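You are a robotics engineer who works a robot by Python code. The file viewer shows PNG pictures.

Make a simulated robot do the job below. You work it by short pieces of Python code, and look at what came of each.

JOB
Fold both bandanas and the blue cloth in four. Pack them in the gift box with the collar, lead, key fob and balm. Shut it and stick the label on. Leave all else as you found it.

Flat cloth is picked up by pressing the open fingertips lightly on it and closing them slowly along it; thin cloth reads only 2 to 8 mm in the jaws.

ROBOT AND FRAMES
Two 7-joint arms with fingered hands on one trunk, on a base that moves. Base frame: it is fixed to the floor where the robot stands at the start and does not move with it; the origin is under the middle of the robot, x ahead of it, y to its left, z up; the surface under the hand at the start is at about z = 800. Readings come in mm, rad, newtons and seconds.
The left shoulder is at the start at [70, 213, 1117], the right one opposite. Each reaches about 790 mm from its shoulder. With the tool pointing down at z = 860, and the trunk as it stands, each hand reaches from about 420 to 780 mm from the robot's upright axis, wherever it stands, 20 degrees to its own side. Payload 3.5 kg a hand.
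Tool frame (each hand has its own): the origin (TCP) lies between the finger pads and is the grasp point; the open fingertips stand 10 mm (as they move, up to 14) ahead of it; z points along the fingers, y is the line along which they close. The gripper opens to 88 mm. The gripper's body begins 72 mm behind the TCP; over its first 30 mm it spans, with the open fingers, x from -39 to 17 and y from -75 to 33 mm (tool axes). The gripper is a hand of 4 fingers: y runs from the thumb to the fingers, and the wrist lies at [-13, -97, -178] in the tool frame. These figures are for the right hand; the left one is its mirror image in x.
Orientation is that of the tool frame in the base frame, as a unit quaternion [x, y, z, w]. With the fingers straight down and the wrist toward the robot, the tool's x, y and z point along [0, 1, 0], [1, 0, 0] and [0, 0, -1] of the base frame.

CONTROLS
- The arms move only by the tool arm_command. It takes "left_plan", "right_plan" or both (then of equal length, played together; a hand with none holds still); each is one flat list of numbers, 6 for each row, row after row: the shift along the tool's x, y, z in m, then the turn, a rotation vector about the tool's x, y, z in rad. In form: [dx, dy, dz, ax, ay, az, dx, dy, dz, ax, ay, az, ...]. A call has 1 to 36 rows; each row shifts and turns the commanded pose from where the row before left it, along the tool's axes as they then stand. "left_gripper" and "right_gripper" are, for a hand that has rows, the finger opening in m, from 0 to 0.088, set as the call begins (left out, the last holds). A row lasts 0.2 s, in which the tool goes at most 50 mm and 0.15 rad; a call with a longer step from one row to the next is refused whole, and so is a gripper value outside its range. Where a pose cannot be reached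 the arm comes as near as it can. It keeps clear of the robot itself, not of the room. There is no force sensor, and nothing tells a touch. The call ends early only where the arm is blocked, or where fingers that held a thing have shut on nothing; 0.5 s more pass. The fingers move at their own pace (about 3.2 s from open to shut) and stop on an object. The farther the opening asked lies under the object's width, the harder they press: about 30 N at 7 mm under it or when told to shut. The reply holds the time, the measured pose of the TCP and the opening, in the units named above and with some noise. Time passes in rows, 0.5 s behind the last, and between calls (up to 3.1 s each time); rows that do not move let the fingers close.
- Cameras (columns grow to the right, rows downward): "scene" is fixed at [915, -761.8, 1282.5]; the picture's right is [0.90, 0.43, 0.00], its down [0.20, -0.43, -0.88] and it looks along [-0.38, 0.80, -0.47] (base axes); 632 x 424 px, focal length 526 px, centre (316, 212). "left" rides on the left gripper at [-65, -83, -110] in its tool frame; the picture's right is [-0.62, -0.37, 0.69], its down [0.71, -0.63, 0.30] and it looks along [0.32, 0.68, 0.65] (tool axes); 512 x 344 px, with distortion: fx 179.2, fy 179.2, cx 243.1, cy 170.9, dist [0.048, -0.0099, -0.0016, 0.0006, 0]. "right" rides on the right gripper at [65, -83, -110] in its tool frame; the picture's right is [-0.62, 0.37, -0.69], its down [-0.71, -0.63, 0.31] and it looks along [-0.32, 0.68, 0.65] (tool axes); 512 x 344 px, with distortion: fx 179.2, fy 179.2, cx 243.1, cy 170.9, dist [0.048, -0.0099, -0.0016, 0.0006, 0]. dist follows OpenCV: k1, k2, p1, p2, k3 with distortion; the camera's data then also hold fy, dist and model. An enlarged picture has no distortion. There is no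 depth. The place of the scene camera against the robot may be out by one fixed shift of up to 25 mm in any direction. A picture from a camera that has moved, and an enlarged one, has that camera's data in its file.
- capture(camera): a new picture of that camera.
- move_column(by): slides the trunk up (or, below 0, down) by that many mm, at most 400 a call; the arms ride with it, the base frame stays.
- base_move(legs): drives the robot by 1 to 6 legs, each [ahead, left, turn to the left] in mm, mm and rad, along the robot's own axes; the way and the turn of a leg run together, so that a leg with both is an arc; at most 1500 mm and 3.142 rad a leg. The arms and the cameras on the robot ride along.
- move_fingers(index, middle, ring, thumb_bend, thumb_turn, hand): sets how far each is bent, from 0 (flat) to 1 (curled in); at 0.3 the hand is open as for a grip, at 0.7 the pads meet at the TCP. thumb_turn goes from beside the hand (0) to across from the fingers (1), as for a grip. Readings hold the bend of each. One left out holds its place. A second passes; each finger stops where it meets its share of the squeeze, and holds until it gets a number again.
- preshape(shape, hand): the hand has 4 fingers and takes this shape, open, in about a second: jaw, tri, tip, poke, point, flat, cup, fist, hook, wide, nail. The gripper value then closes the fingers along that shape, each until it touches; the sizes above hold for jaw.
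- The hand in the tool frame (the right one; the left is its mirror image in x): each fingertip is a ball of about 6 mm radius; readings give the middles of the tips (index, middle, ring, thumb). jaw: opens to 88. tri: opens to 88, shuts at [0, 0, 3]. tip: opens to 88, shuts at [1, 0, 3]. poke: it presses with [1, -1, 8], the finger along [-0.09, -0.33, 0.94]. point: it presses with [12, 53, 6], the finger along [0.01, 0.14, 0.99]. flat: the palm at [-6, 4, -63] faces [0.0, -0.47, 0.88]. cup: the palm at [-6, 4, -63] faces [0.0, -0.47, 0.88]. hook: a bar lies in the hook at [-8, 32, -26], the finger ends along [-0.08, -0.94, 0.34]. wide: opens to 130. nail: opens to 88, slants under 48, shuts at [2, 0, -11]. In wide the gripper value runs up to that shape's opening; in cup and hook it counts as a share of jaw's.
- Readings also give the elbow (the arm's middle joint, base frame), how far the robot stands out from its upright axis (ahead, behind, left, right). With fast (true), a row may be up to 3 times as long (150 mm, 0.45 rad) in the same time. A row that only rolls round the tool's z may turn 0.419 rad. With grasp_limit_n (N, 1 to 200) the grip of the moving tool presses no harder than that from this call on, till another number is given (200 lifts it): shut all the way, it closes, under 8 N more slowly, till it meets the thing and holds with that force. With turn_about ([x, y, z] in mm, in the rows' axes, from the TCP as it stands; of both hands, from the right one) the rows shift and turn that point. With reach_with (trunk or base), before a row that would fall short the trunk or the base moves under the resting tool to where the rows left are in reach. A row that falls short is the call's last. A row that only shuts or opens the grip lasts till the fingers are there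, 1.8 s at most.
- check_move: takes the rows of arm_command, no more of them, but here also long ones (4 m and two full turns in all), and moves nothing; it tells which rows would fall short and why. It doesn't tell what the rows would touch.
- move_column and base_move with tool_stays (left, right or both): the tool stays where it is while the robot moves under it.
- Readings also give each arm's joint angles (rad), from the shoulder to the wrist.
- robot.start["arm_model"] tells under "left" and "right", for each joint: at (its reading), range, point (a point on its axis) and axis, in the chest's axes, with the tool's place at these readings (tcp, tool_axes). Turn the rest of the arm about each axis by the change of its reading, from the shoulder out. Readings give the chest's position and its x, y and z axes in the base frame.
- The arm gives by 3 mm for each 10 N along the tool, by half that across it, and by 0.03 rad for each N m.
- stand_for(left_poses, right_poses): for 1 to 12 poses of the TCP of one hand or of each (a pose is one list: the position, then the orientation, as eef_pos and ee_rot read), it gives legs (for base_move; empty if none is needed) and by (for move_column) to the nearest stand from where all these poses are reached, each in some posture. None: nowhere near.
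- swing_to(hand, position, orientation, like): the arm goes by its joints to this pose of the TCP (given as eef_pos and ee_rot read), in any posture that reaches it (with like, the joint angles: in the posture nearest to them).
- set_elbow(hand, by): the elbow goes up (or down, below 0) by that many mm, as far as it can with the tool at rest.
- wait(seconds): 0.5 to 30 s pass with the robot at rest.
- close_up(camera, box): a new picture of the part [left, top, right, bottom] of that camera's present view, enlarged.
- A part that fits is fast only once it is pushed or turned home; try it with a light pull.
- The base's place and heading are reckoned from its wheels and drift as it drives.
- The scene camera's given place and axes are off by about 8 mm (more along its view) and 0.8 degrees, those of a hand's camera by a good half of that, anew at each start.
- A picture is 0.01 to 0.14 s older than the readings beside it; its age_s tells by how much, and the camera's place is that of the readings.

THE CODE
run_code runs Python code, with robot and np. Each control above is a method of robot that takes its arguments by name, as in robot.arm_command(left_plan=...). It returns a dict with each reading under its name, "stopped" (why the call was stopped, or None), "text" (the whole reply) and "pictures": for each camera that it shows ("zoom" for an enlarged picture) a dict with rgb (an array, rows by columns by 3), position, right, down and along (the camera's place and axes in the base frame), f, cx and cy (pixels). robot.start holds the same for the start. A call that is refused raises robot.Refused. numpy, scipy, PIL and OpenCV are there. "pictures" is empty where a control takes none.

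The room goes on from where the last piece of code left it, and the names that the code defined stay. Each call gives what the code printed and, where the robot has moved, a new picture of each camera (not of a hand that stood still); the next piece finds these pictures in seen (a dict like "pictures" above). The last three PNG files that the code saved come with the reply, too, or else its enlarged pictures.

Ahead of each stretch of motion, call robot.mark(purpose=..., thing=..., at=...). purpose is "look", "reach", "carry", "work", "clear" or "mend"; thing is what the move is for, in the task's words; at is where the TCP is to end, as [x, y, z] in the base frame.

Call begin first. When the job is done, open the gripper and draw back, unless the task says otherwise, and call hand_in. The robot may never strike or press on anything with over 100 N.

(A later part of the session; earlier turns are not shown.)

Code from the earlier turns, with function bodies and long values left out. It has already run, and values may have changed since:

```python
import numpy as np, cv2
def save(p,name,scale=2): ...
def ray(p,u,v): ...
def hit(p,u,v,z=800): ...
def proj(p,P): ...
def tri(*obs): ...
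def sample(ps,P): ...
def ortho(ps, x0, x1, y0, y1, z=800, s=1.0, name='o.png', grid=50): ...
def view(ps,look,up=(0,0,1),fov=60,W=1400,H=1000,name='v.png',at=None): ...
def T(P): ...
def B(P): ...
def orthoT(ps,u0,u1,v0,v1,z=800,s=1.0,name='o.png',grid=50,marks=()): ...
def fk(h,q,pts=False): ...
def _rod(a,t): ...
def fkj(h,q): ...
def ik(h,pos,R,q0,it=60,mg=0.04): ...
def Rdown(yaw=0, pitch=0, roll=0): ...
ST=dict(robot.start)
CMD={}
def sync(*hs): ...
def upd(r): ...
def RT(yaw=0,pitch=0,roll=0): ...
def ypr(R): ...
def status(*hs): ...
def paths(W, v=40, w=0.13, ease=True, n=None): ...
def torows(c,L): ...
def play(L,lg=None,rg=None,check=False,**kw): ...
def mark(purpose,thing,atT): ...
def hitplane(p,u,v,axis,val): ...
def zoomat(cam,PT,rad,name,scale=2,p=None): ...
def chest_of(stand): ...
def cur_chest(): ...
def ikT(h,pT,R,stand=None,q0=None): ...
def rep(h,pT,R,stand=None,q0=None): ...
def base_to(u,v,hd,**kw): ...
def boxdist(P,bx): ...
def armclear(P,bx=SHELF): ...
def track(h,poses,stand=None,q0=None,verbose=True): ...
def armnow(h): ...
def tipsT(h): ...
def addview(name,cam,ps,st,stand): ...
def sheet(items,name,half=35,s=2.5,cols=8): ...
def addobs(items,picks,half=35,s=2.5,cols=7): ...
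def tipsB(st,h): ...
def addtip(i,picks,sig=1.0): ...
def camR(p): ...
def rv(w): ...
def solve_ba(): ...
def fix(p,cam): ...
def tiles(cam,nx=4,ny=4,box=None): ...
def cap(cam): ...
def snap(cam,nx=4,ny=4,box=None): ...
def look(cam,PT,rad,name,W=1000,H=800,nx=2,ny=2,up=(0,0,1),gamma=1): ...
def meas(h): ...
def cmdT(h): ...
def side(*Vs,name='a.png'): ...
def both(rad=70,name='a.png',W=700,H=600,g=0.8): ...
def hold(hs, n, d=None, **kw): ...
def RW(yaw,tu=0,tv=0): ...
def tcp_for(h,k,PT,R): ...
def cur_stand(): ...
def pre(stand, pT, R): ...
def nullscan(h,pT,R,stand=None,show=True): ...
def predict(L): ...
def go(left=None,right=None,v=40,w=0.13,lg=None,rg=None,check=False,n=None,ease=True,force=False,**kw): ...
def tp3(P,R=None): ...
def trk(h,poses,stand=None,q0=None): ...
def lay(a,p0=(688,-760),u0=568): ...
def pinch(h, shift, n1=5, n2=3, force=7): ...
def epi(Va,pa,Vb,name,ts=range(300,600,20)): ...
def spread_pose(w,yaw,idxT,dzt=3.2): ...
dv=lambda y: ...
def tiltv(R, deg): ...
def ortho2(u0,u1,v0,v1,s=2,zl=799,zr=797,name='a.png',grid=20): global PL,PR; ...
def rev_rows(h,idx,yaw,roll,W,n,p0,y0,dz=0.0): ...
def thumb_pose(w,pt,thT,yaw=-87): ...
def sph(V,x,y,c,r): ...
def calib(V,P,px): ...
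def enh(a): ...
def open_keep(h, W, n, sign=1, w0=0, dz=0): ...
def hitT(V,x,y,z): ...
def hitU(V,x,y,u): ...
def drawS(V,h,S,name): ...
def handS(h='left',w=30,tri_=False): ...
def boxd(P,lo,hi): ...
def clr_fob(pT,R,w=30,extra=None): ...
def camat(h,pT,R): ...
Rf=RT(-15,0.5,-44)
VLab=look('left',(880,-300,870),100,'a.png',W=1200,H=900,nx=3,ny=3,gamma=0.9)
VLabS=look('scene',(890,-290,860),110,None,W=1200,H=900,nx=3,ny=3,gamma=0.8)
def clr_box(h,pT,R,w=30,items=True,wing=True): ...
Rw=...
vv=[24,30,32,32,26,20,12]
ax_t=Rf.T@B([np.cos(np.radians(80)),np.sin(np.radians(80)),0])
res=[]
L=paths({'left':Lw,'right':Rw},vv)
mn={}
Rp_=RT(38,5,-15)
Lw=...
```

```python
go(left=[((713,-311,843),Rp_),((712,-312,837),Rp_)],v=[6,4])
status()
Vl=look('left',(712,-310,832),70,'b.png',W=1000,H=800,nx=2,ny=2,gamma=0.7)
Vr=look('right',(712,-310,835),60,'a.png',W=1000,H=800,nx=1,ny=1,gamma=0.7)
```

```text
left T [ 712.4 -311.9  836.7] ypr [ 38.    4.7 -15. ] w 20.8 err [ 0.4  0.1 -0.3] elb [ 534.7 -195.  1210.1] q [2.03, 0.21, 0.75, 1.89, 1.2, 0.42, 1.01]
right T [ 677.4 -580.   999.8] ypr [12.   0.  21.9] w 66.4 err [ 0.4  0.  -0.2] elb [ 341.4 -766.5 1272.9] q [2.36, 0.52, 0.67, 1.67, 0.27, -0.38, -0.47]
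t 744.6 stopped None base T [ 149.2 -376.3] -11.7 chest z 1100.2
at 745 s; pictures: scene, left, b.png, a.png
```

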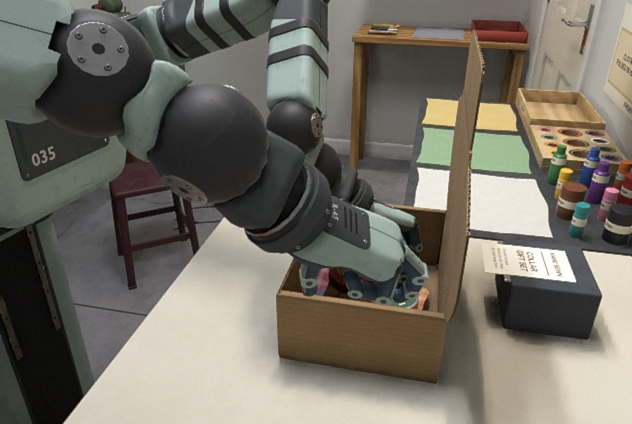

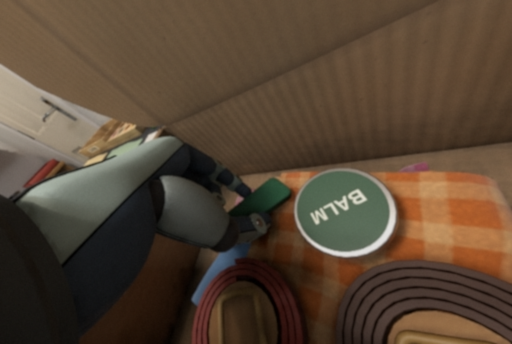

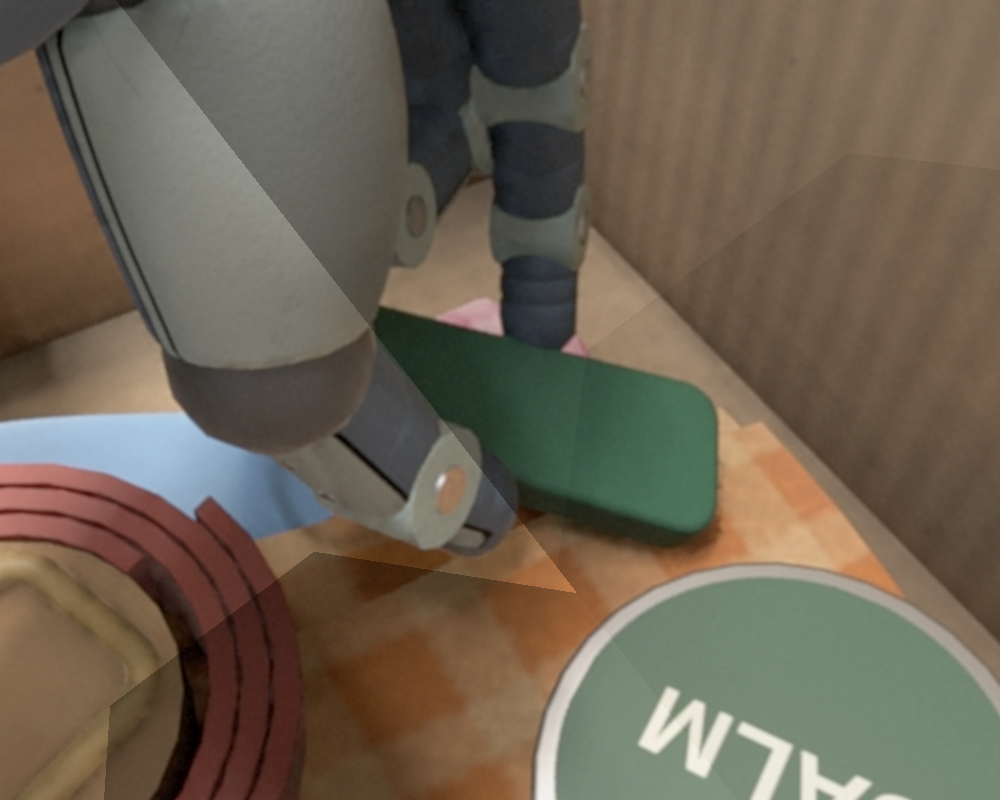

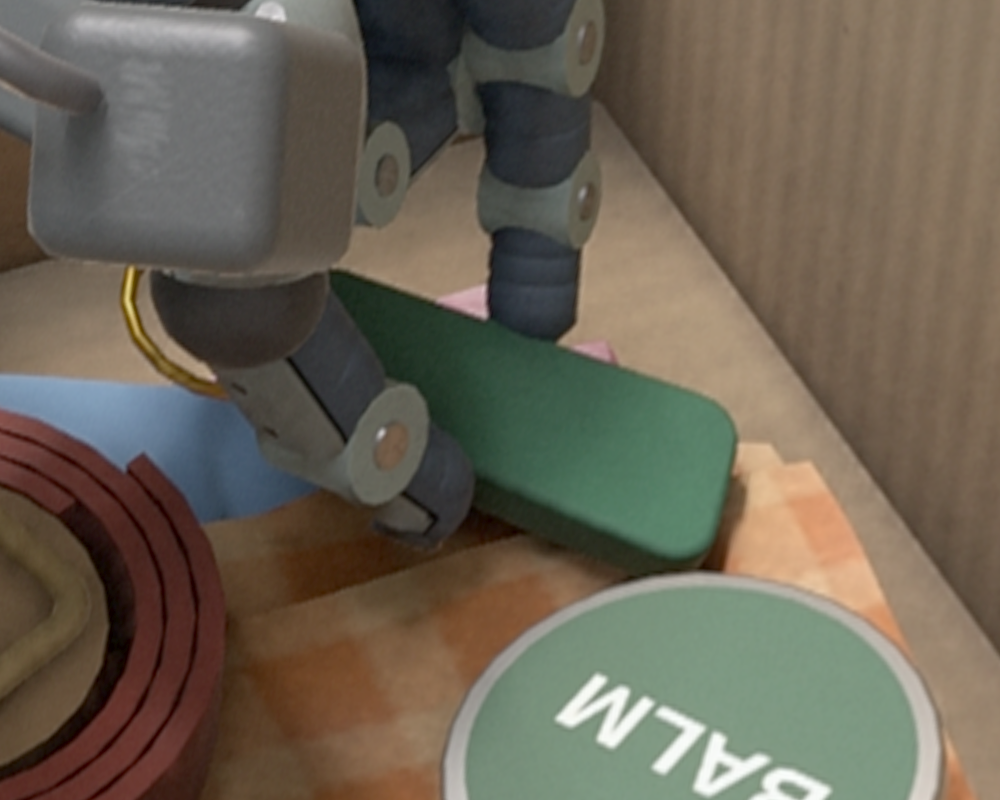

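```python
mark('clear','key fob',(700,-305,935))
p=T(CMD['left'][0])
play({'left':[(B(p+[0,0,-4]),Rp_),(B(p+[0,0,-6]),Rp_)]})
play({'left':[(B(p+d),Rp_) for d in ([0,0,-6],[0,0,-6],[0,0,-3],[0,0,8],[-1,0,30],[-4,1,58],[-9,4,84],[-13,7,98])]},lg=36,grasp_limit_n=15)
status()
Vr=look('right',(690,-345,830),125,'a.png',W=1100,H=900,nx=2,ny=2,gamma=0.75)
Vl=look('left',(700,-330,830),110,'b.png',W=1000,H=800,nx=2,ny=2,gamma=0.7)
Vr2=look('right',(765,-500,1000),170,'c.png',W=1000,H=1000,nx=3,ny=3,gamma=0.8)
```

```text
left T [ 698.8 -305.7  935. ] ypr [ 38.    4.8 -14.9] w 36.8 err [-0.2 -0.7  0. ] elb [ 485.7 -181.  1293. ] q [2.36, 0.22, 0.74, 2.04, 1.17, 0.18, 0.99]
right T [ 677.1 -580.2  999.9] ypr [12.   0.  21.9] w 66.4 err [ 0.1 -0.2 -0.1] elb [ 341.4 -766.5 1272.9] q [2.36, 0.52, 0.67, 1.67, 0.27, -0.38, -0.47]
t 748.4 stopped None base T [ 149.2 -376.3] -11.7 chest z 1100.2
at 748 s; pictures: scene, left, a.png, b.png, c.png
```

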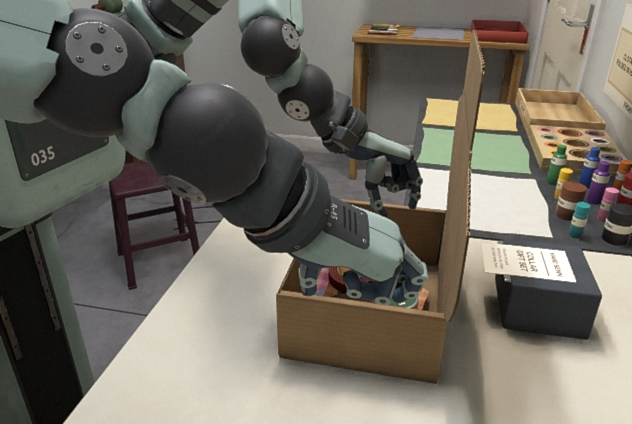

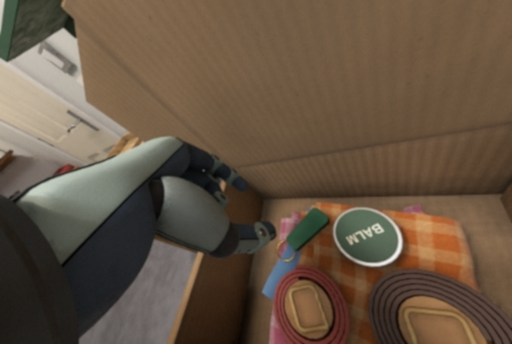

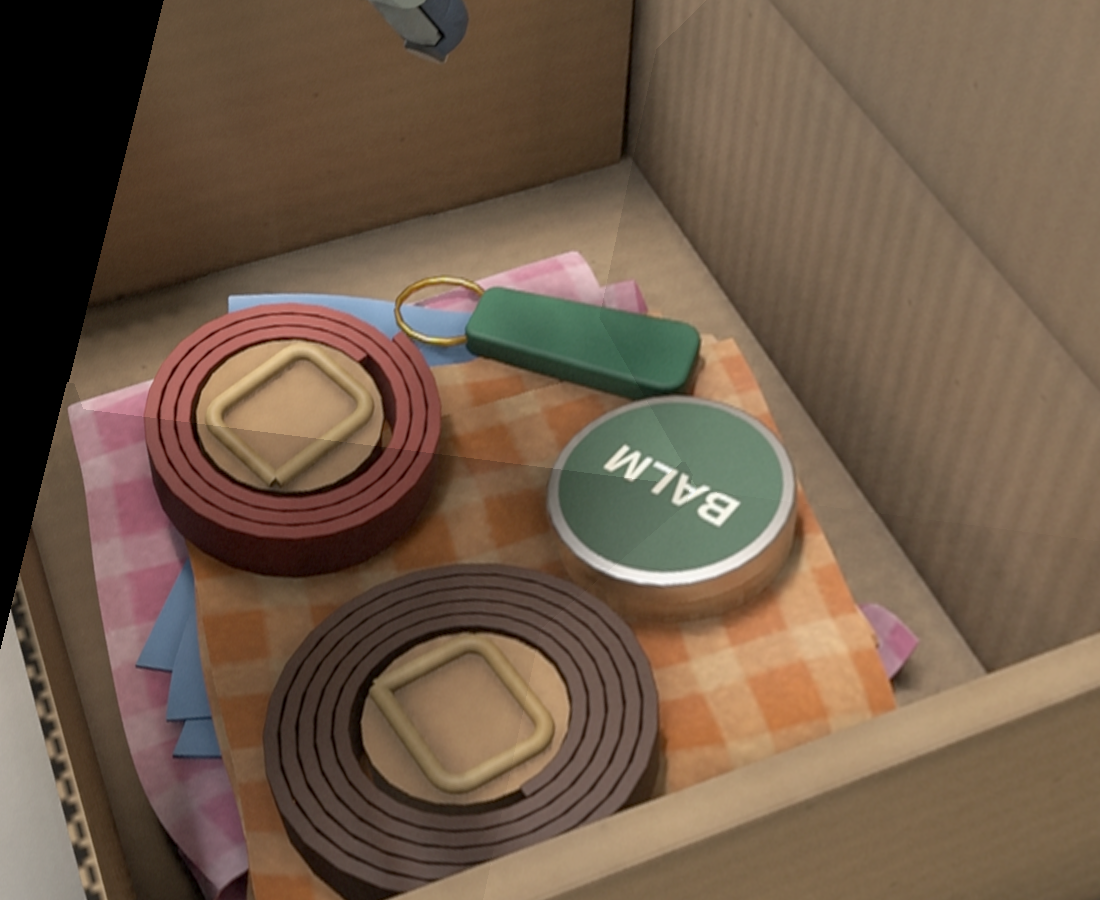

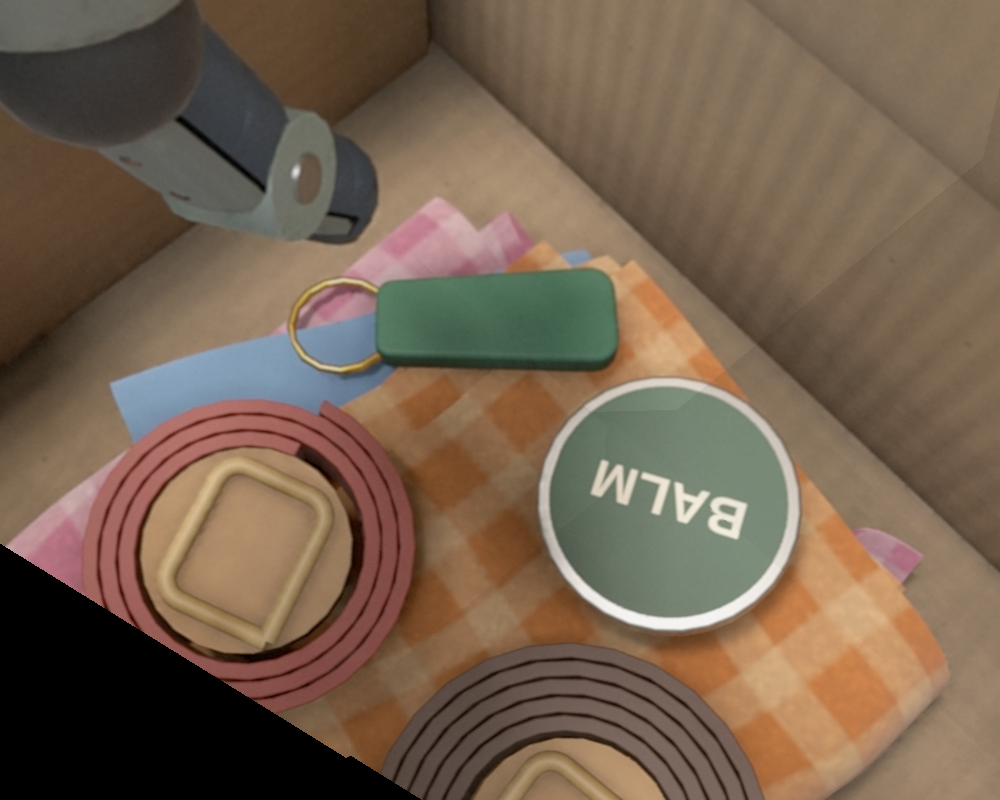

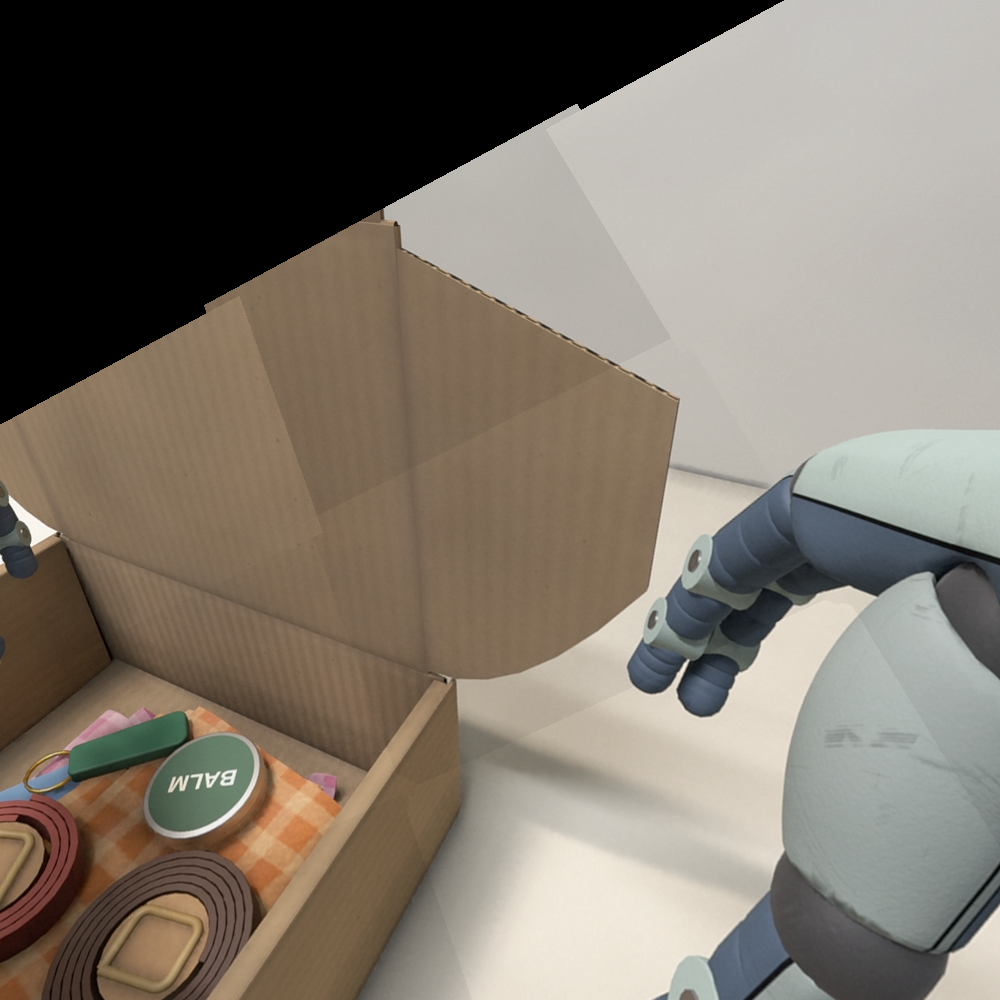

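```python
for n,(x,y) in {'hinge R':(428,675),'wall back outer':(457,680),'wall back inner':(432,676),'hinge L':(60,535)}.items(): print(n,hitT(Vr2,x,y,897.5).round())
for n,(x,y) in {'wall bottom':(460,812)}.items(): print(n,hitT(Vr2,x,y,797).round())
for n,(x,y) in {'hinge R':(428,675),'w1':(500,678),'w2':(560,655),'w3':(610,622),'outer low':(648,590),'outer top':(679,399),'crease top':(401,249),'lid corner':(398,224),'flap side':(383,220)}.items(): print(n,hitU(Vr2,x,y,764).round())
print('label')
for n,a,b in [('far left',(213,437),(782,291)),('far right',(491,346),(906,494)),('near right',(1018,437),(272,584)),('near left',(836,598),(192,366)),('bar left near',(618,586),(308,323)),('bar left far',(570,572),(347,319)),('bar right near',(905,398),(425,602))]:
    X,res=tri((VLab,*a),(VLabS,*b));print(n,T(X).round(1),res)
```

```text
hinge R [ 765. -465.  898.]
wall back outer [ 768. -478.  898.]
wall back inner [ 765. -467.  898.]
hinge L [ 767. -223.  898.]
wall bottom [ 767. -476.  797.]
hinge R [ 764. -466.  899.]
w1 [ 764. -500.  913.]
w2 [ 764. -525.  938.]
w3 [ 764. -543.  962.]
outer low [ 764. -554.  980.]
outer top [ 764. -554. 1049.]
crease top [ 764. -469. 1079.]
lid corner [ 764. -468. 1086.]
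flap side [ 764. -463. 1087.]
label
far left [ 932.1 -262.8  872.9] [0.2, 0.2]
far right [ 933.4 -337.3  872.6] [0.0, 0.0]
near right [ 821.6 -338.2  872.3] [0.8, 0.8]
near left [ 820.2 -263.1  872.9] [1.0, 1.0]
bar left near [ 843.8 -251.9  872.7] [0.8, 0.8]
bar left far [ 851.1 -252.   872.6] [0.7, 0.7]
bar right near [ 845.6 -349.6  872.2] [0.8, 0.8]
at 748 s; pictures: none, as the robot has not moved
```

```python
print(ST['right_fingertips'],ST['left_fingertips'])
CR=np.array([765.,-467]);CL=np.array([767.,-233])
def wingpt(side,a,rho=65,off=7.5,z=975):
    a=np.radians(a);s=-1 if side=='right' else 1
    C=CR if side=='right' else CL
    e=np.array([-np.sin(a),s*np.cos(a)]);n=np.array([np.cos(a),s*np.sin(a)])
    return np.r_[C+rho*e+off*n,z]
tR=np.array(ST['right_fingertips'][0]);tL=np.array([0,36.5,2.8])
RwR=RT(8,0,35);RwL=RT(-8,0,-35)
def wp(side,PT,R): return (tcp_for(side,tR if side=='right' else tL,PT,R),R)
Rw=[wp('right',(735,-585,990),RT(10,0,28)),wp('right',(772,-585,980),RT(8,0,33)),wp('right',(784,-560,976),RwR),wp('right',(781,-533,975),RwR)]
Lw=[((672,-235,972),RT(20,2,-22)),((680,-140,985),RT(0,0,-31)),wp('left',(775,-112,978),RwL),wp('left',(786,-125,975),RwL)]
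vv=[36,36,28,16]
L=paths({'left':Lw,'right':Rw},vv)
for (p,R),(p2,R2) in zip(L['left'],L['right']): print(T(p).round(),clr_box('left',T(p),R,60,False),T(p2).round(),clr_box('right',T(p2),R2,66,False))
go(left=Lw,right=Rw,v=vv,check=True)
q=trk('right',Rw[-1:]+[wp('right',wingpt('right',a),RwR) for a in (30,60,90,125)])
q=trk('left',Lw[-1:]+[wp('left',wingpt('left',a),RwL) for a in (0,30,60,90,125)])
```

```text
[[6.8, 37.5, 3.3], [-6.6, 38.6, 2.7], [-21.4, -6.2, -47.1], [0.6, -39.0, 3.0]] [[0.0, 23.7, 3.1], [6.5, -3.0, -40.1], [21.3, -5.8, -46.9], [0.0, -25.0, 1.4]]
[ 691. -293.  944.] {'wing': (36, 2), 'walls': (51, 0)} [ 680. -585.  998.] {'wing': (35, 2), 'walls': (128, 0)}
[ 679. -268.  959.] {'wing': (45, 2), 'walls': (55, 0)} [ 688. -594.  994.] {'wing': (37, 1), 'walls': (132, 0)}
[ 672. -241.  970.] {'wing': (49, 2), 'walls': (63, 0)} [ 697. -599.  991.] {'wing': (35, 1), 'walls': (133, 0)}
[ 673. -210.  977.] {'wing': (46, 2), 'walls': (68, 16)} [ 708. -599.  987.] {'wing': (32, 1), 'walls': (131, 0)}
[ 675. -175.  982.] {'wing': (41, 2), 'walls': (84, 16)} [ 722. -599.  983.] {'wing': (28, 0), 'walls': (129, 0)}
[ 679. -146.  985.] {'wing': (38, 2), 'walls': (105, 16)} [ 734. -598.  980.] {'wing': (29, 0), 'walls': (127, 0)}
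[ 693. -126.  984.] {'wing': (33, 1), 'walls': (118, 0)} [ 741. -594.  977.] {'wing': (28, 0), 'walls': (123, 0)}
[ 723. -110.  982.] {'wing': (27, 0), 'walls': (127, 0)} [ 746. -583.  976.] {'wing': (23, 0), 'walls': (114, 0)}
[ 741. -106.  980.] {'wing': (30, 0), 'walls': (128, 0)} [ 748. -570.  975.] {'wing': (18, 0), 'walls': (104, 0)}
[ 749. -112.  978.] {'wing': (28, 0), 'walls': (123, 0)} [ 747. -554.  974.] {'wing': (15, 0), 'walls': (93, 0)}
[ 750. -118.  977.] {'wing': (23, 0), 'walls': (117, 0)} [ 745. -546.  974.] {'wing': (9, 4), 'walls': (87, 0)}
left {'shelf': 530, 'wing': 139, 'lid': 161} ik miss 0
right {'shelf': 113, 'wing': 106, 'lid': 175} ik miss 0
11 rows: every row is in reach
   r [ 745. -546.  974.] [ 8. -0. 35.] OK q 2.06 0.43 0.79 1.33 0.13 -0.45 -0.34 elb [ 399. -749. 1213.] j5 [ 603. -690. 1146.] {'shelf': 124, 'wing': 108, 'lid': 177} cam [ 664. -567. 1101.]
   r [ 703. -540.  974.] [ 8. -0. 35.] OK q 2.15 0.52 0.77 1.57 0.15 -0.33 -0.34 elb [ 373. -771. 1228.] j5 [ 567. -689. 1150.] {'shelf': 121, 'wing': 111, 'lid': 178} cam [ 622. -561. 1101.]
   r [ 676. -519.  974.] [ 8. -0. 35.] OK q 2.20 0.54 0.78 1.72 0.18 -0.23 -0.31 elb [ 364. -774. 1238.] j5 [ 545. -673. 1153.] {'shelf': 122, 'wing': 136, 'lid': 191} cam [ 596. -540. 1101.]
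   r [ 664. -487.  974.] [ 8. -0. 35.] OK q 2.21 0.50 0.81 1.79 0.19 -0.15 -0.25 elb [ 369. -764. 1244.] j5 [ 536. -646. 1155.] {'shelf': 128, 'wing': 148, 'lid': 182} cam [ 583. -508. 1101.]
   r [ 671. -448.  974.] [ 8. -0. 35.] OK q 2.18 0.40 0.85 1.76 0.21 -0.11 -0.18 elb [ 387. -738. 1245.] j5 [ 546. -609. 1156.] {'shelf': 140, 'wing': 142, 'lid': 156} cam [ 591. -470. 1101.]
   l [ 750. -118.  977.] [ -8.   0. -35.] OK q 2.60 1.22 0.42 1.59 0.50 -0.47 -0.72 elb [ 397.   71. 1183.] j5 [ 612.   18. 1158.] {'shelf': 560, 'wing': 109, 'lid': 131} cam [ 669.  -97. 1105.]
   l [ 739. -161.  977.] [ -8.   0. -35.] OK q 2.59 1.20 0.45 1.73 0.49 -0.35 -0.63 elb [ 399.   69. 1187.] j5 [ 604.  -17. 1159.] {'shelf': 654, 'wing': 110, 'lid': 169} cam [ 658. -140. 1105.]
   l [ 705. -166.  977.] [ -8.   0. -35.] OK q 2.74 1.32 0.42 1.88 0.62 -0.27 -0.65 elb [ 376.   86. 1168.] j5 [ 574.  -17. 1161.] {'shelf': 654, 'wing': 112, 'lid': 170} cam [ 624. -145. 1105.]
   l [ 679. -187.  977.] [ -8.   0. -35.] OK q 2.82 1.38 0.41 2.02 0.70 -0.18 -0.60 elb [ 366.   93. 1156.] j5 [ 551.  -33. 1161.] {'shelf': 654, 'wing': 133, 'lid': 182} cam [ 598. -166. 1105.]
   l [ 666. -219.  977.] [ -8.   0. -35.] OK q 2.78 1.32 0.44 2.11 0.64 -0.10 -0.49 elb [ 373.   87. 1170.] j5 [ 542.  -60. 1162.] {'shelf': 654, 'wing': 145, 'lid': 175} cam [ 585. -198. 1105.]
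   l [ 674. -257.  977.] [ -8.   0. -35.] OK q 2.64 1.16 0.50 2.12 0.51 -0.04 -0.37 elb [ 400.   63. 1202.] j5 [ 553.  -95. 1162.] {'shelf': 654, 'wing': 140, 'lid': 150} cam [ 593. -236. 1105.]
at 748 s; pictures: scene
```

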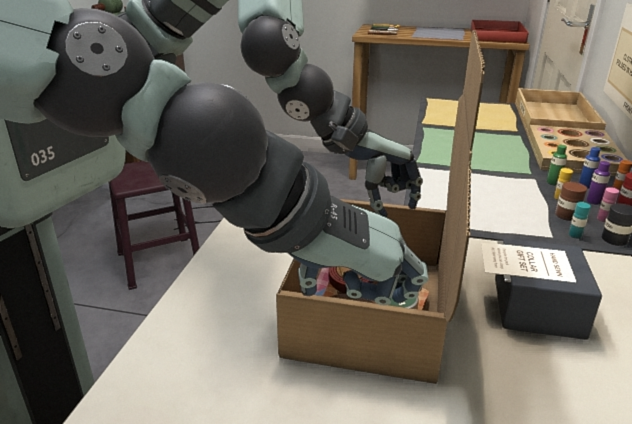

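```python
mark('reach','gift box side flaps',Rw[-1][0])
go(left=Lw,right=Rw,v=vv,lg=60)
status();print(tipsT('right'),tipsT('left'))
Vr=look('right',(760,-520,975),110,'a.png',W=1000,H=800,nx=2,ny=2,gamma=0.8)
Vl=look('left',(760,-170,975),120,'b.png',W=1000,H=800,nx=2,ny=2,gamma=0.8)
Vs=look('scene',(740,-470,1000),230,'c.png',W=1000,H=1000,nx=2,ny=2,gamma=0.8)
```

```text
left T [ 750.8 -118.3  977.7] ypr [ -8.1  -0.2 -34.9] w 58.8 err [ 0.7 -0.   0.5] elb [ 395.7   78.1 1160.9] q [2.45, 1.3, 0.69, 1.59, 0.68, -0.43, -0.81]
right T [ 745.3 -545.6  974.2] ypr [ 8.   0.1 35.1] w 66.4 err [0.4 0.  0.4] elb [ 397.5 -749.8 1214. ] q [2.07, 0.43, 0.78, 1.33, 0.13, -0.46, -0.34]
t 751.8 stopped None base T [ 149.2 -376.3] -11.7 chest z 1100.1
[[ 781.4 -533.   975.4]
 [ 784.1 -544.   968.2]
 [ 745.4 -590.6 1000.5]
 [ 706.4 -548.8  972.1]] [[ 786.1 -124.9  975.8]
 [ 751.9  -89.9 1006.9]
 [ 751.4  -73.7 1004. ]
 [ 713.3 -114.4  976. ]]
at 752 s; pictures: scene, right, left, a.png, b.png, c.png
```

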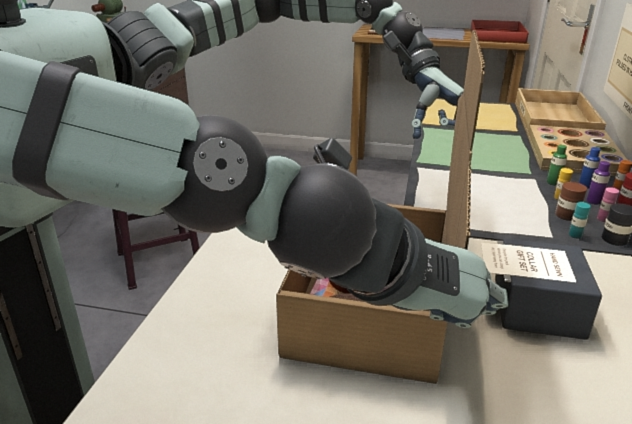

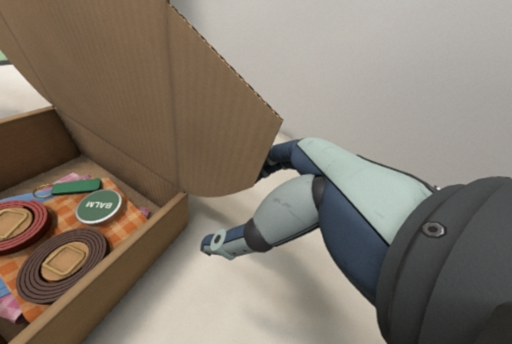

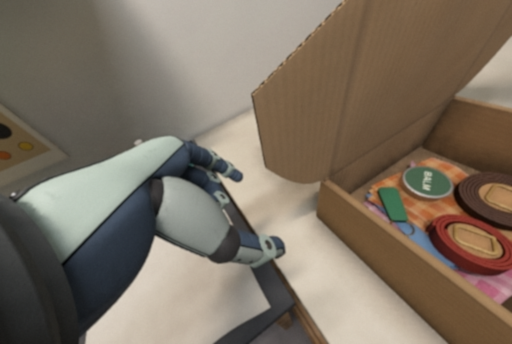

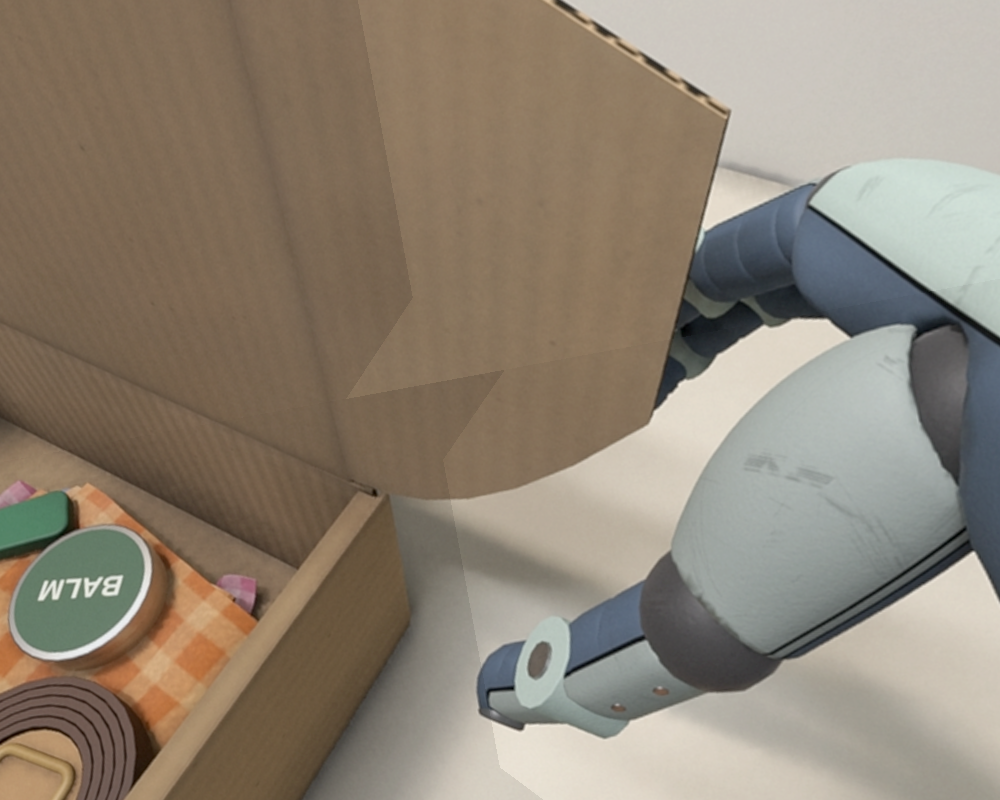

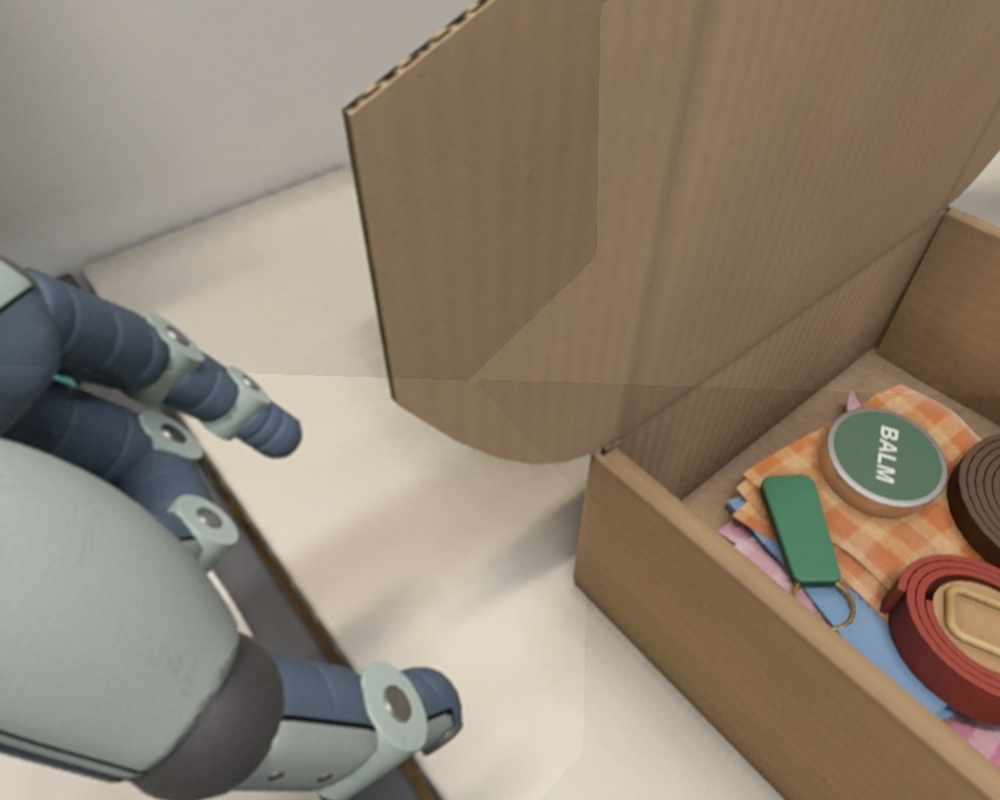

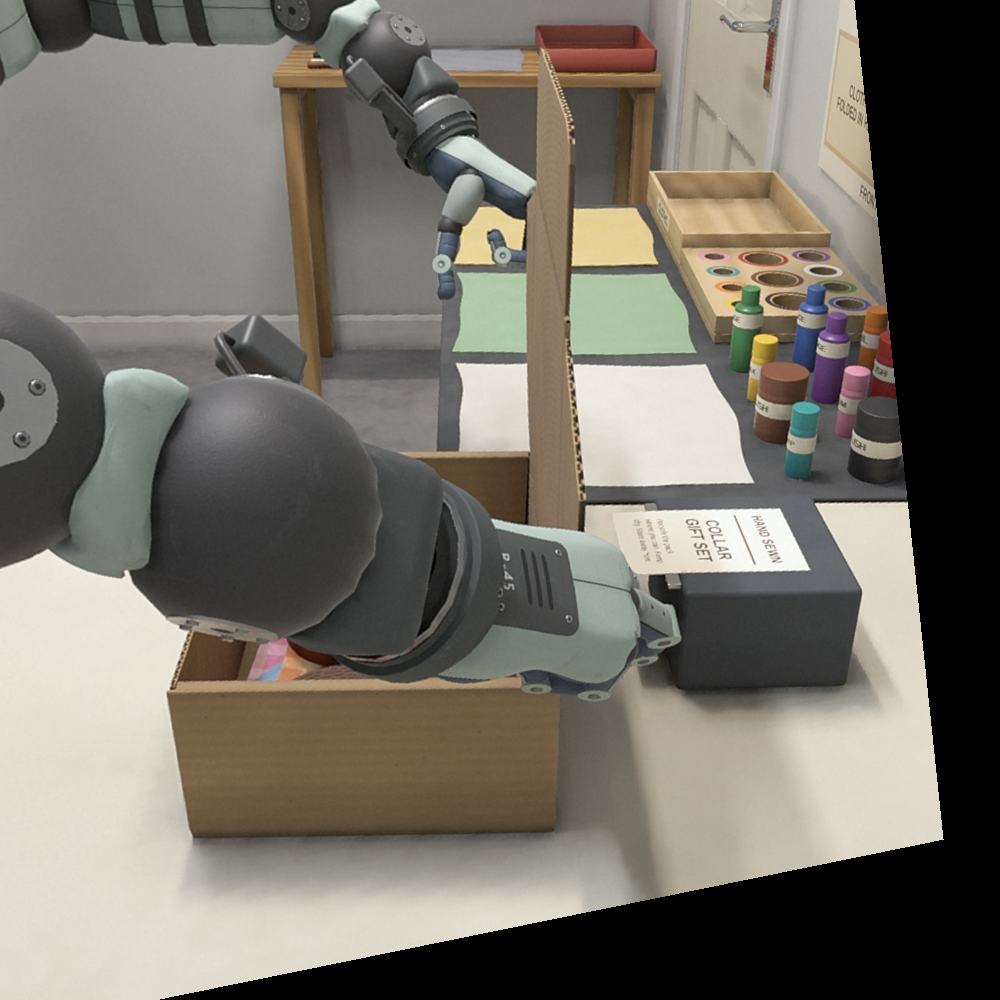

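```python
mark('work','gift box side flap',wp('right',wingpt('right',125),RwR)[0])
rows=[wp('right',wingpt('right',a),RwR) for a in (0,9,20,32,43,50)]
play({'right':[(B(p),R) for p,R in rows]})
status()
Vr=look('right',(740,-490,975),130,'a.png',W=1000,H=800,nx=2,ny=2,gamma=0.8)
Vs=look('scene',(740,-470,1000),230,'c.png',W=1000,H=1000,nx=2,ny=2,gamma=0.8)
Vl=look('left',(760,-170,975),120,'b.png',W=1000,H=800,nx=2,ny=2,gamma=0.8)
```

```text
left T [ 750.4 -118.6  977.6] ypr [ -8.2  -0.2 -34.9] w 58.8 err [ 0.4 -0.2  0.4] elb [ 395.7   78.  1160. ] q [2.45, 1.3, 0.69, 1.59, 0.68, -0.43, -0.81]
right T [ 684.6 -526.7  973.7] ypr [ 7.9 -0.1 35.3] w 67.6 err [ 0.7  0.5 -0.1] elb [ 365.2 -774.2 1237.1] q [2.19, 0.54, 0.76, 1.68, 0.15, -0.27, -0.31]
t 754.1 stopped None base T [ 149.2 -376.3] -11.7 chest z 1100.1
at 754 s; pictures: scene, right, a.png, c.png, b.png
```

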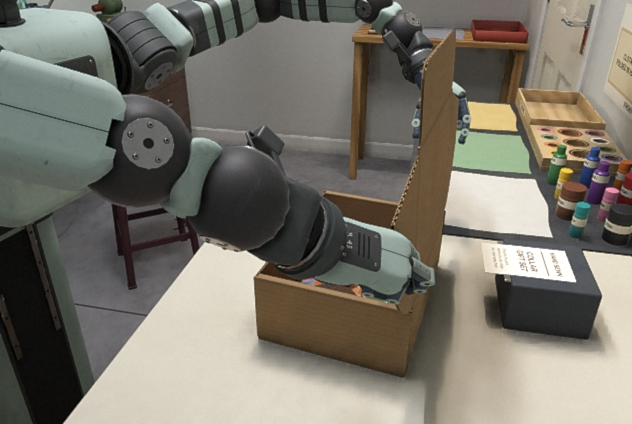

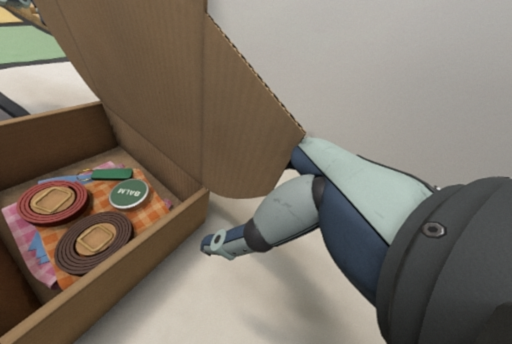

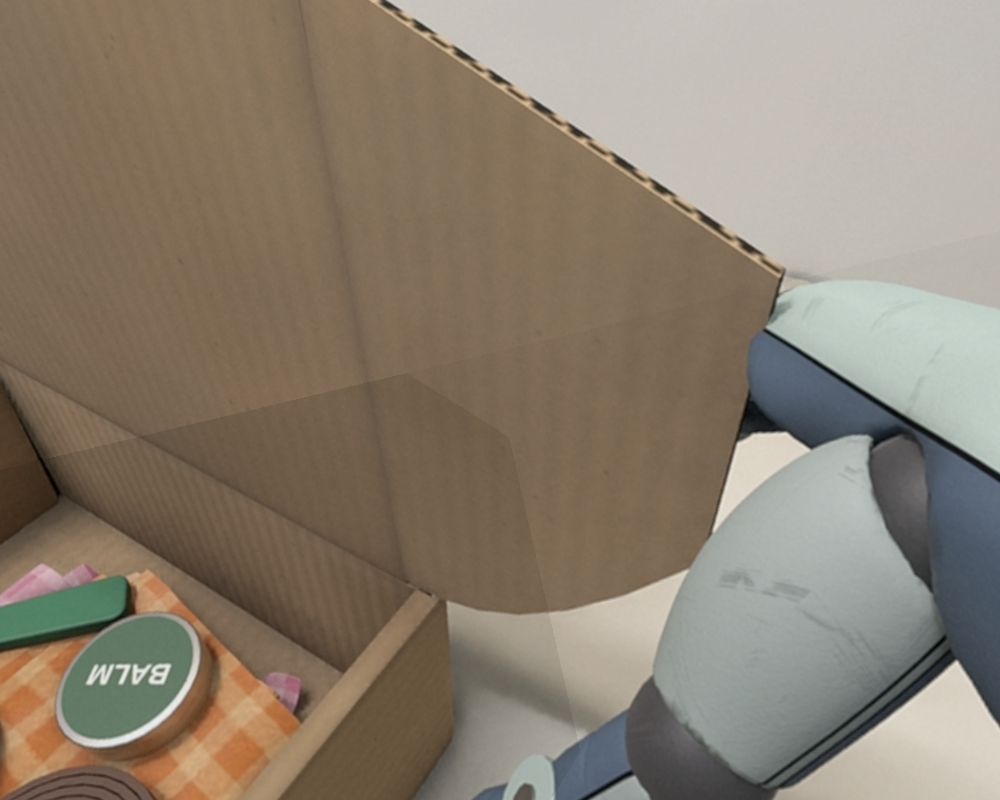

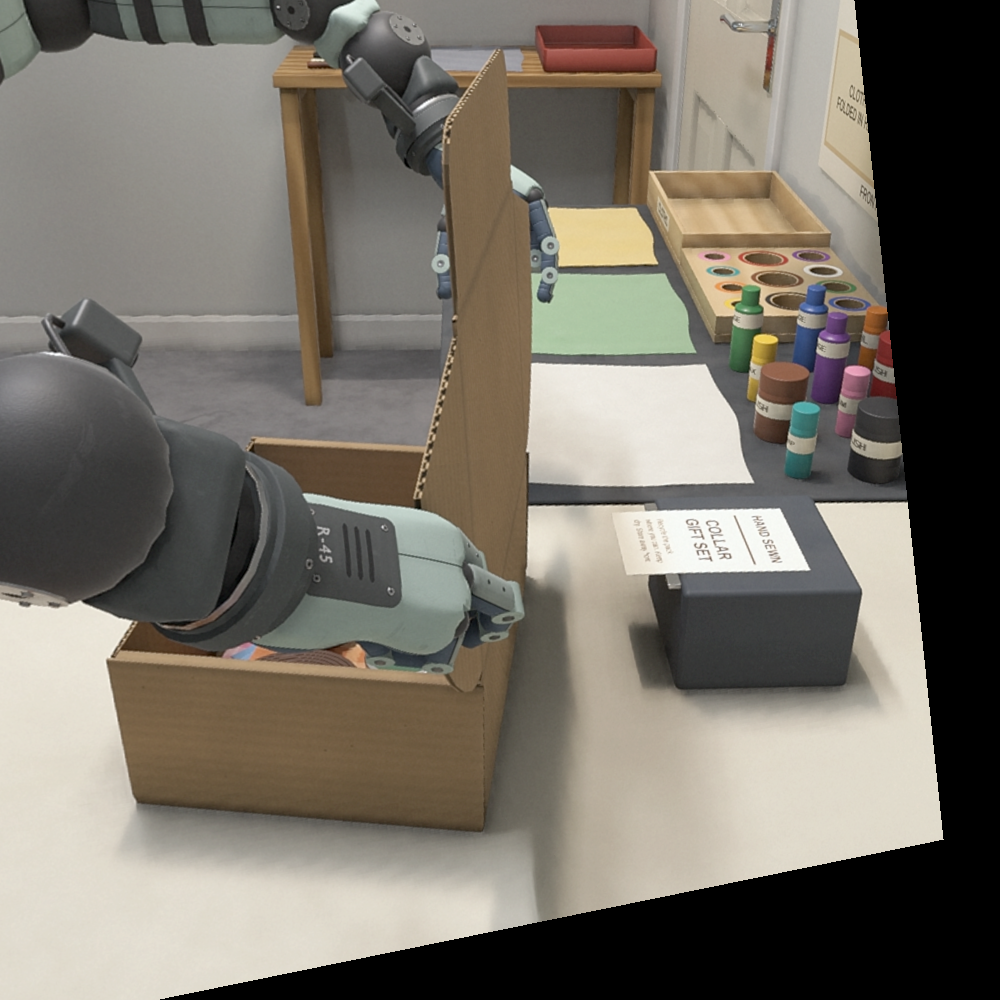

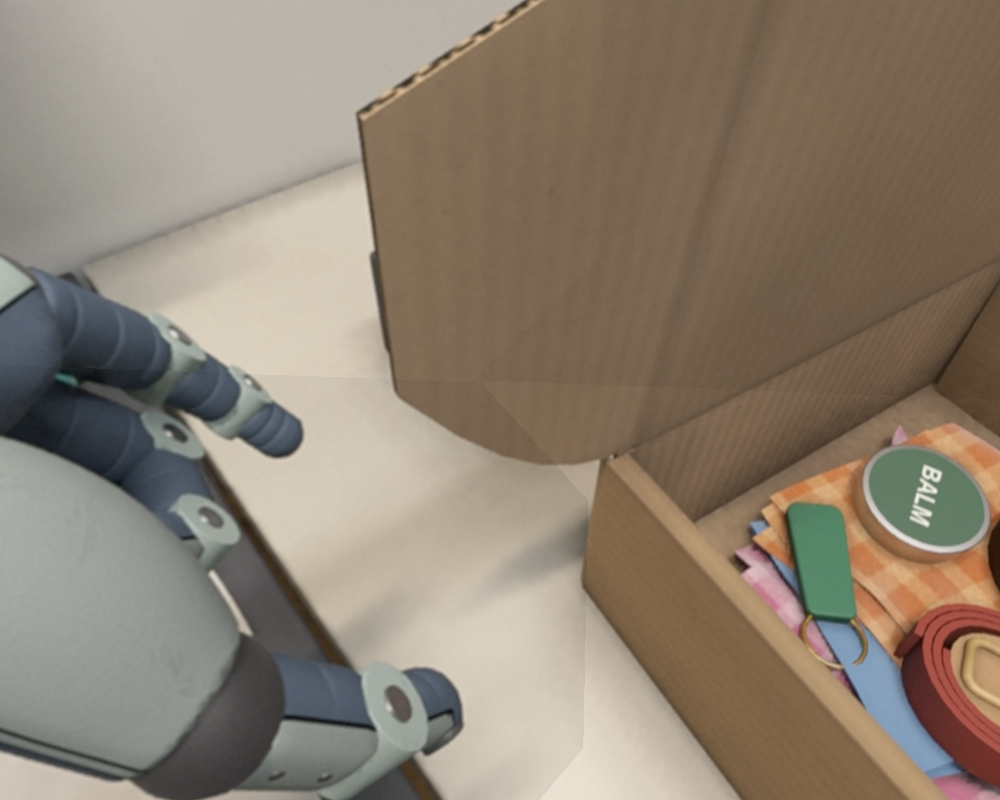

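```python
off=np.array([6,4,2])
for n,(x,y,z) in {'FR top':(108,657,898),'FR bottom':(138,801,797),'BR bottom':(483,829,797),'BR top':(484,686,898),'FL top':(250,439,898)}.items(): print(n,(hitT(Vs,x,y,z)).round(1))
print('left cam')
for n,(x,y,z) in {'BL top outer':(602,459,900),'BL bottom':(583,583,799),'L wall bottom pt':(738,798,799),'L wall top pt':(910,798,900),'hinge far':(998,262,900)}.items(): print(n,hitT(Vl,x,y,z).round(1))
print('right cam')
for n,(x,y,z) in {'BR top outer':(446,601,897.5),'BR bottom':(453,733,797),'R wall top pt':(255,798,897.5),'hinge R':(405,582,897.5),'hinge L':(2,360,897.5)}.items(): print(n,hitT(Vr,x,y,z).round(1))
X,res=tri((Vr,784,271),(Vs,416,500));print('wing outer top',T(X).round(1),res)
for n,(x,y,z) in {'lid corner R':(455,320,1086),'wing top':(416,500,1049),'flap top R':(447,130,1170),'flap top L':(499,49,1180)}.items(): print(n,hitT(Vs,x,y,z).round(1))
print(hitT(Vr,784,271,1049).round(1),hitT(Vr,712,533,980).round(1))
```

```text
FR top [ 539.  -448.4  898. ]
FR bottom [ 538.9 -446.5  797. ]
BR bottom [ 730.7 -472.9  797. ]
BR top [ 731.9 -477.2  898. ]
FL top [ 573.2 -199.6  898. ]
left cam
BL top outer [ 767. -223.  900.]
BL bottom [ 768.6 -227.5  799. ]
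L wall bottom pt [ 666.4 -210.6  799. ]
L wall top pt [ 640.8 -206.6  900. ]
hinge far [ 730.8 -447.1  900. ]
right cam
BR top outer [ 726.1 -477.3  897.5]
BR bottom [ 730.8 -473.   797. ]
R wall top pt [ 652.8 -459.4  897.5]
hinge R [ 727.2 -461.8  897.5]
hinge L [ 759.1 -238.   897.5]
wing outer top [ 705.9 -549.6 1045.8] [0.2, 0.2]
lid corner R [ 720.9 -465.1 1086. ]
wing top [ 706.1 -555.6 1049. ]
flap top R [ 719.5 -485.6 1170. ]
flap top L [ 742.3 -364.7 1180. ]
[ 700.2 -549.6 1049. ] [ 713.4 -549.6  980. ]
at 754 s; pictures: none, as the robot has not moved
```

```python
BX={'psi':-8.2,'left':np.array([765.5,-233.5]),'right':np.array([727.,-462.5])}
def bax():
    p=np.radians(BX['psi']);return np.array([np.cos(p),np.sin(p)]),np.array([-np.sin(p),np.cos(p)])
def wingpt(side,a,rho=70,off=7.5,z=972):
    a=np.radians(a);s=-1 if side=='right' else 1;A,Bb=bax()
    e=-np.sin(a)*A+s*np.cos(a)*Bb;n=np.cos(a)*A+s*np.sin(a)*Bb
    return np.r_[BX[side]+rho*e+off*n,z]
print(tipsT('right')[0],[wingpt('right',a).round() for a in (0,5,45,90,125)])
Rc_=RT(-60,0,0)
Lw=[((695,-122,982),RT(-15,0,-28)),((645,-215,962),RT(-40,0,-12)),((628,-298,905),Rc_),((628,-300,862),Rc_)]
Rw=[wp('right',tipsT('right')[0]+[3,-3,0],RwR),wp('right',wingpt('right',0,62,12,974),RT(5,0,35)),wp('right',wingpt('right',0,69,12),RT(2,0,35)),wp('right',wingpt('right',0,70,11),RT(0,0,35))]
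go(left=Lw,right=Rw,v=[36,36,30,20],check=True)
RwR2=RT(0,0,35)
q=trk('right',Rw[-1:]+[wp('right',wingpt('right',a),RwR2) for a in (30,60,90,130)])
```

```text
[ 721.1 -513.6  974. ] [array([ 724., -533.,  972.]), array([ 718., -532.,  972.]), array([ 675., -510.,  972.]), array([ 657., -460.,  972.]), array([ 671., -420.,  972.])]
left {'shelf': 635, 'wing': 141, 'lid': 153} ik miss 0
right {'shelf': 125, 'wing': 140, 'lid': 191} ik miss 0
13 rows: every row is in reach
   r [ 690. -541.  971.] [ 0. -0. 35.] OK q 2.21 0.56 0.75 1.73 0.20 -0.15 -0.23 elb [ 360. -776. 1239.] j5 [ 542. -680. 1152.] {'shelf': 126, 'wing': 145, 'lid': 193} cam [ 607. -551. 1098.]
   r [ 652. -530.  971.] [ 0. -0. 35.] OK q 2.28 0.62 0.74 1.91 0.23 -0.05 -0.21 elb [ 341. -788. 1248.] j5 [ 509. -673. 1155.] {'shelf': 126, 'wing': 156, 'lid': 204} cam [ 569. -539. 1098.]
   r [ 627. -503.  971.] [ 0. -0. 35.] OK q 2.31 0.60 0.76 2.03 0.25 0.05 -0.14 elb [ 339. -783. 1256.] j5 [ 490. -650. 1158.] {'shelf': 128, 'wing': 186, 'lid': 223} cam [ 544. -513. 1098.]
   r [ 619. -467.  971.] [ 0. -0. 35.] OK q 2.30 0.52 0.81 2.07 0.28 0.12 -0.05 elb [ 353. -762. 1264.] j5 [ 486. -616. 1160.] {'shelf': 137, 'wing': 202, 'lid': 220} cam [ 536. -477. 1098.]
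   r [ 637. -423.  971.] [ 0. -0. 35.] OK q 2.26 0.36 0.88 1.97 0.30 0.14 0.05 elb [ 381. -724. 1266.] j5 [ 505. -571. 1161.] {'shelf': 154, 'wing': 189, 'lid': 191} cam [ 554. -433. 1098.]
at 754 s; pictures: scene
```

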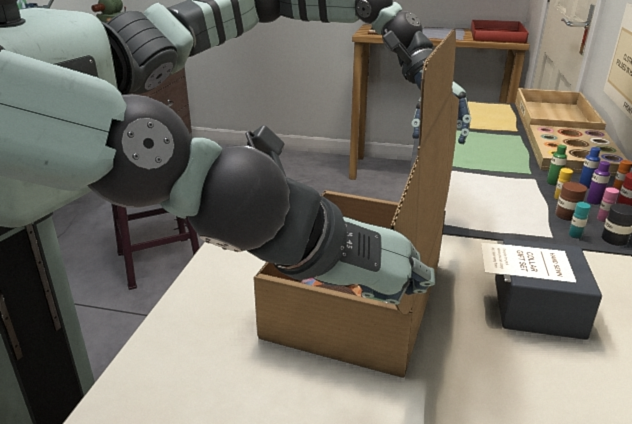

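```python
mark('mend','gift box',(628,-300,862))
go(left=Lw,right=Rw,v=[36,36,30,20],lg=4,grasp_limit_n=15)
status();print(tipsT('left'))
PL=snap('left',3,3);orthoT(PL,570,700,-370,-240,z=841,s=5,name='b.png',grid=10)
Vr=look('right',(740,-490,975),130,'a.png',W=1000,H=800,nx=2,ny=2,gamma=0.8)
Vs=look('scene',(740,-470,1000),230,'c.png',W=1000,H=1000,nx=2,ny=2,gamma=0.8)
```

```text
left T [ 628.6 -299.8  862.4] ypr [-60.   -0.1  -0.3] w 3.2 err [0.6 0.2 0.4] elb [ 471.7    7.1 1194.1] q [2.19, 0.93, 0.71, 2.13, 0.48, 0.03, -1.3]
right T [ 690.5 -541.2  971.4] ypr [ 0.3 -0.2 35.2] w 66.8 err [ 0.1 -0.3  0.6] elb [ 358.9 -779.6 1237.1] q [2.2, 0.56, 0.77, 1.73, 0.22, -0.15, -0.24]
t 757.9 stopped None base T [ 149.2 -376.3] -11.7 chest z 1100.4
[[ 631.7 -307.8  857.9]
 [ 633.  -293.9  902.5]
 [ 644.5 -284.1  909.2]
 [ 624.6 -292.1  859.4]]
at 758 s; pictures: scene, right, left, b.png, a.png, c.png
```

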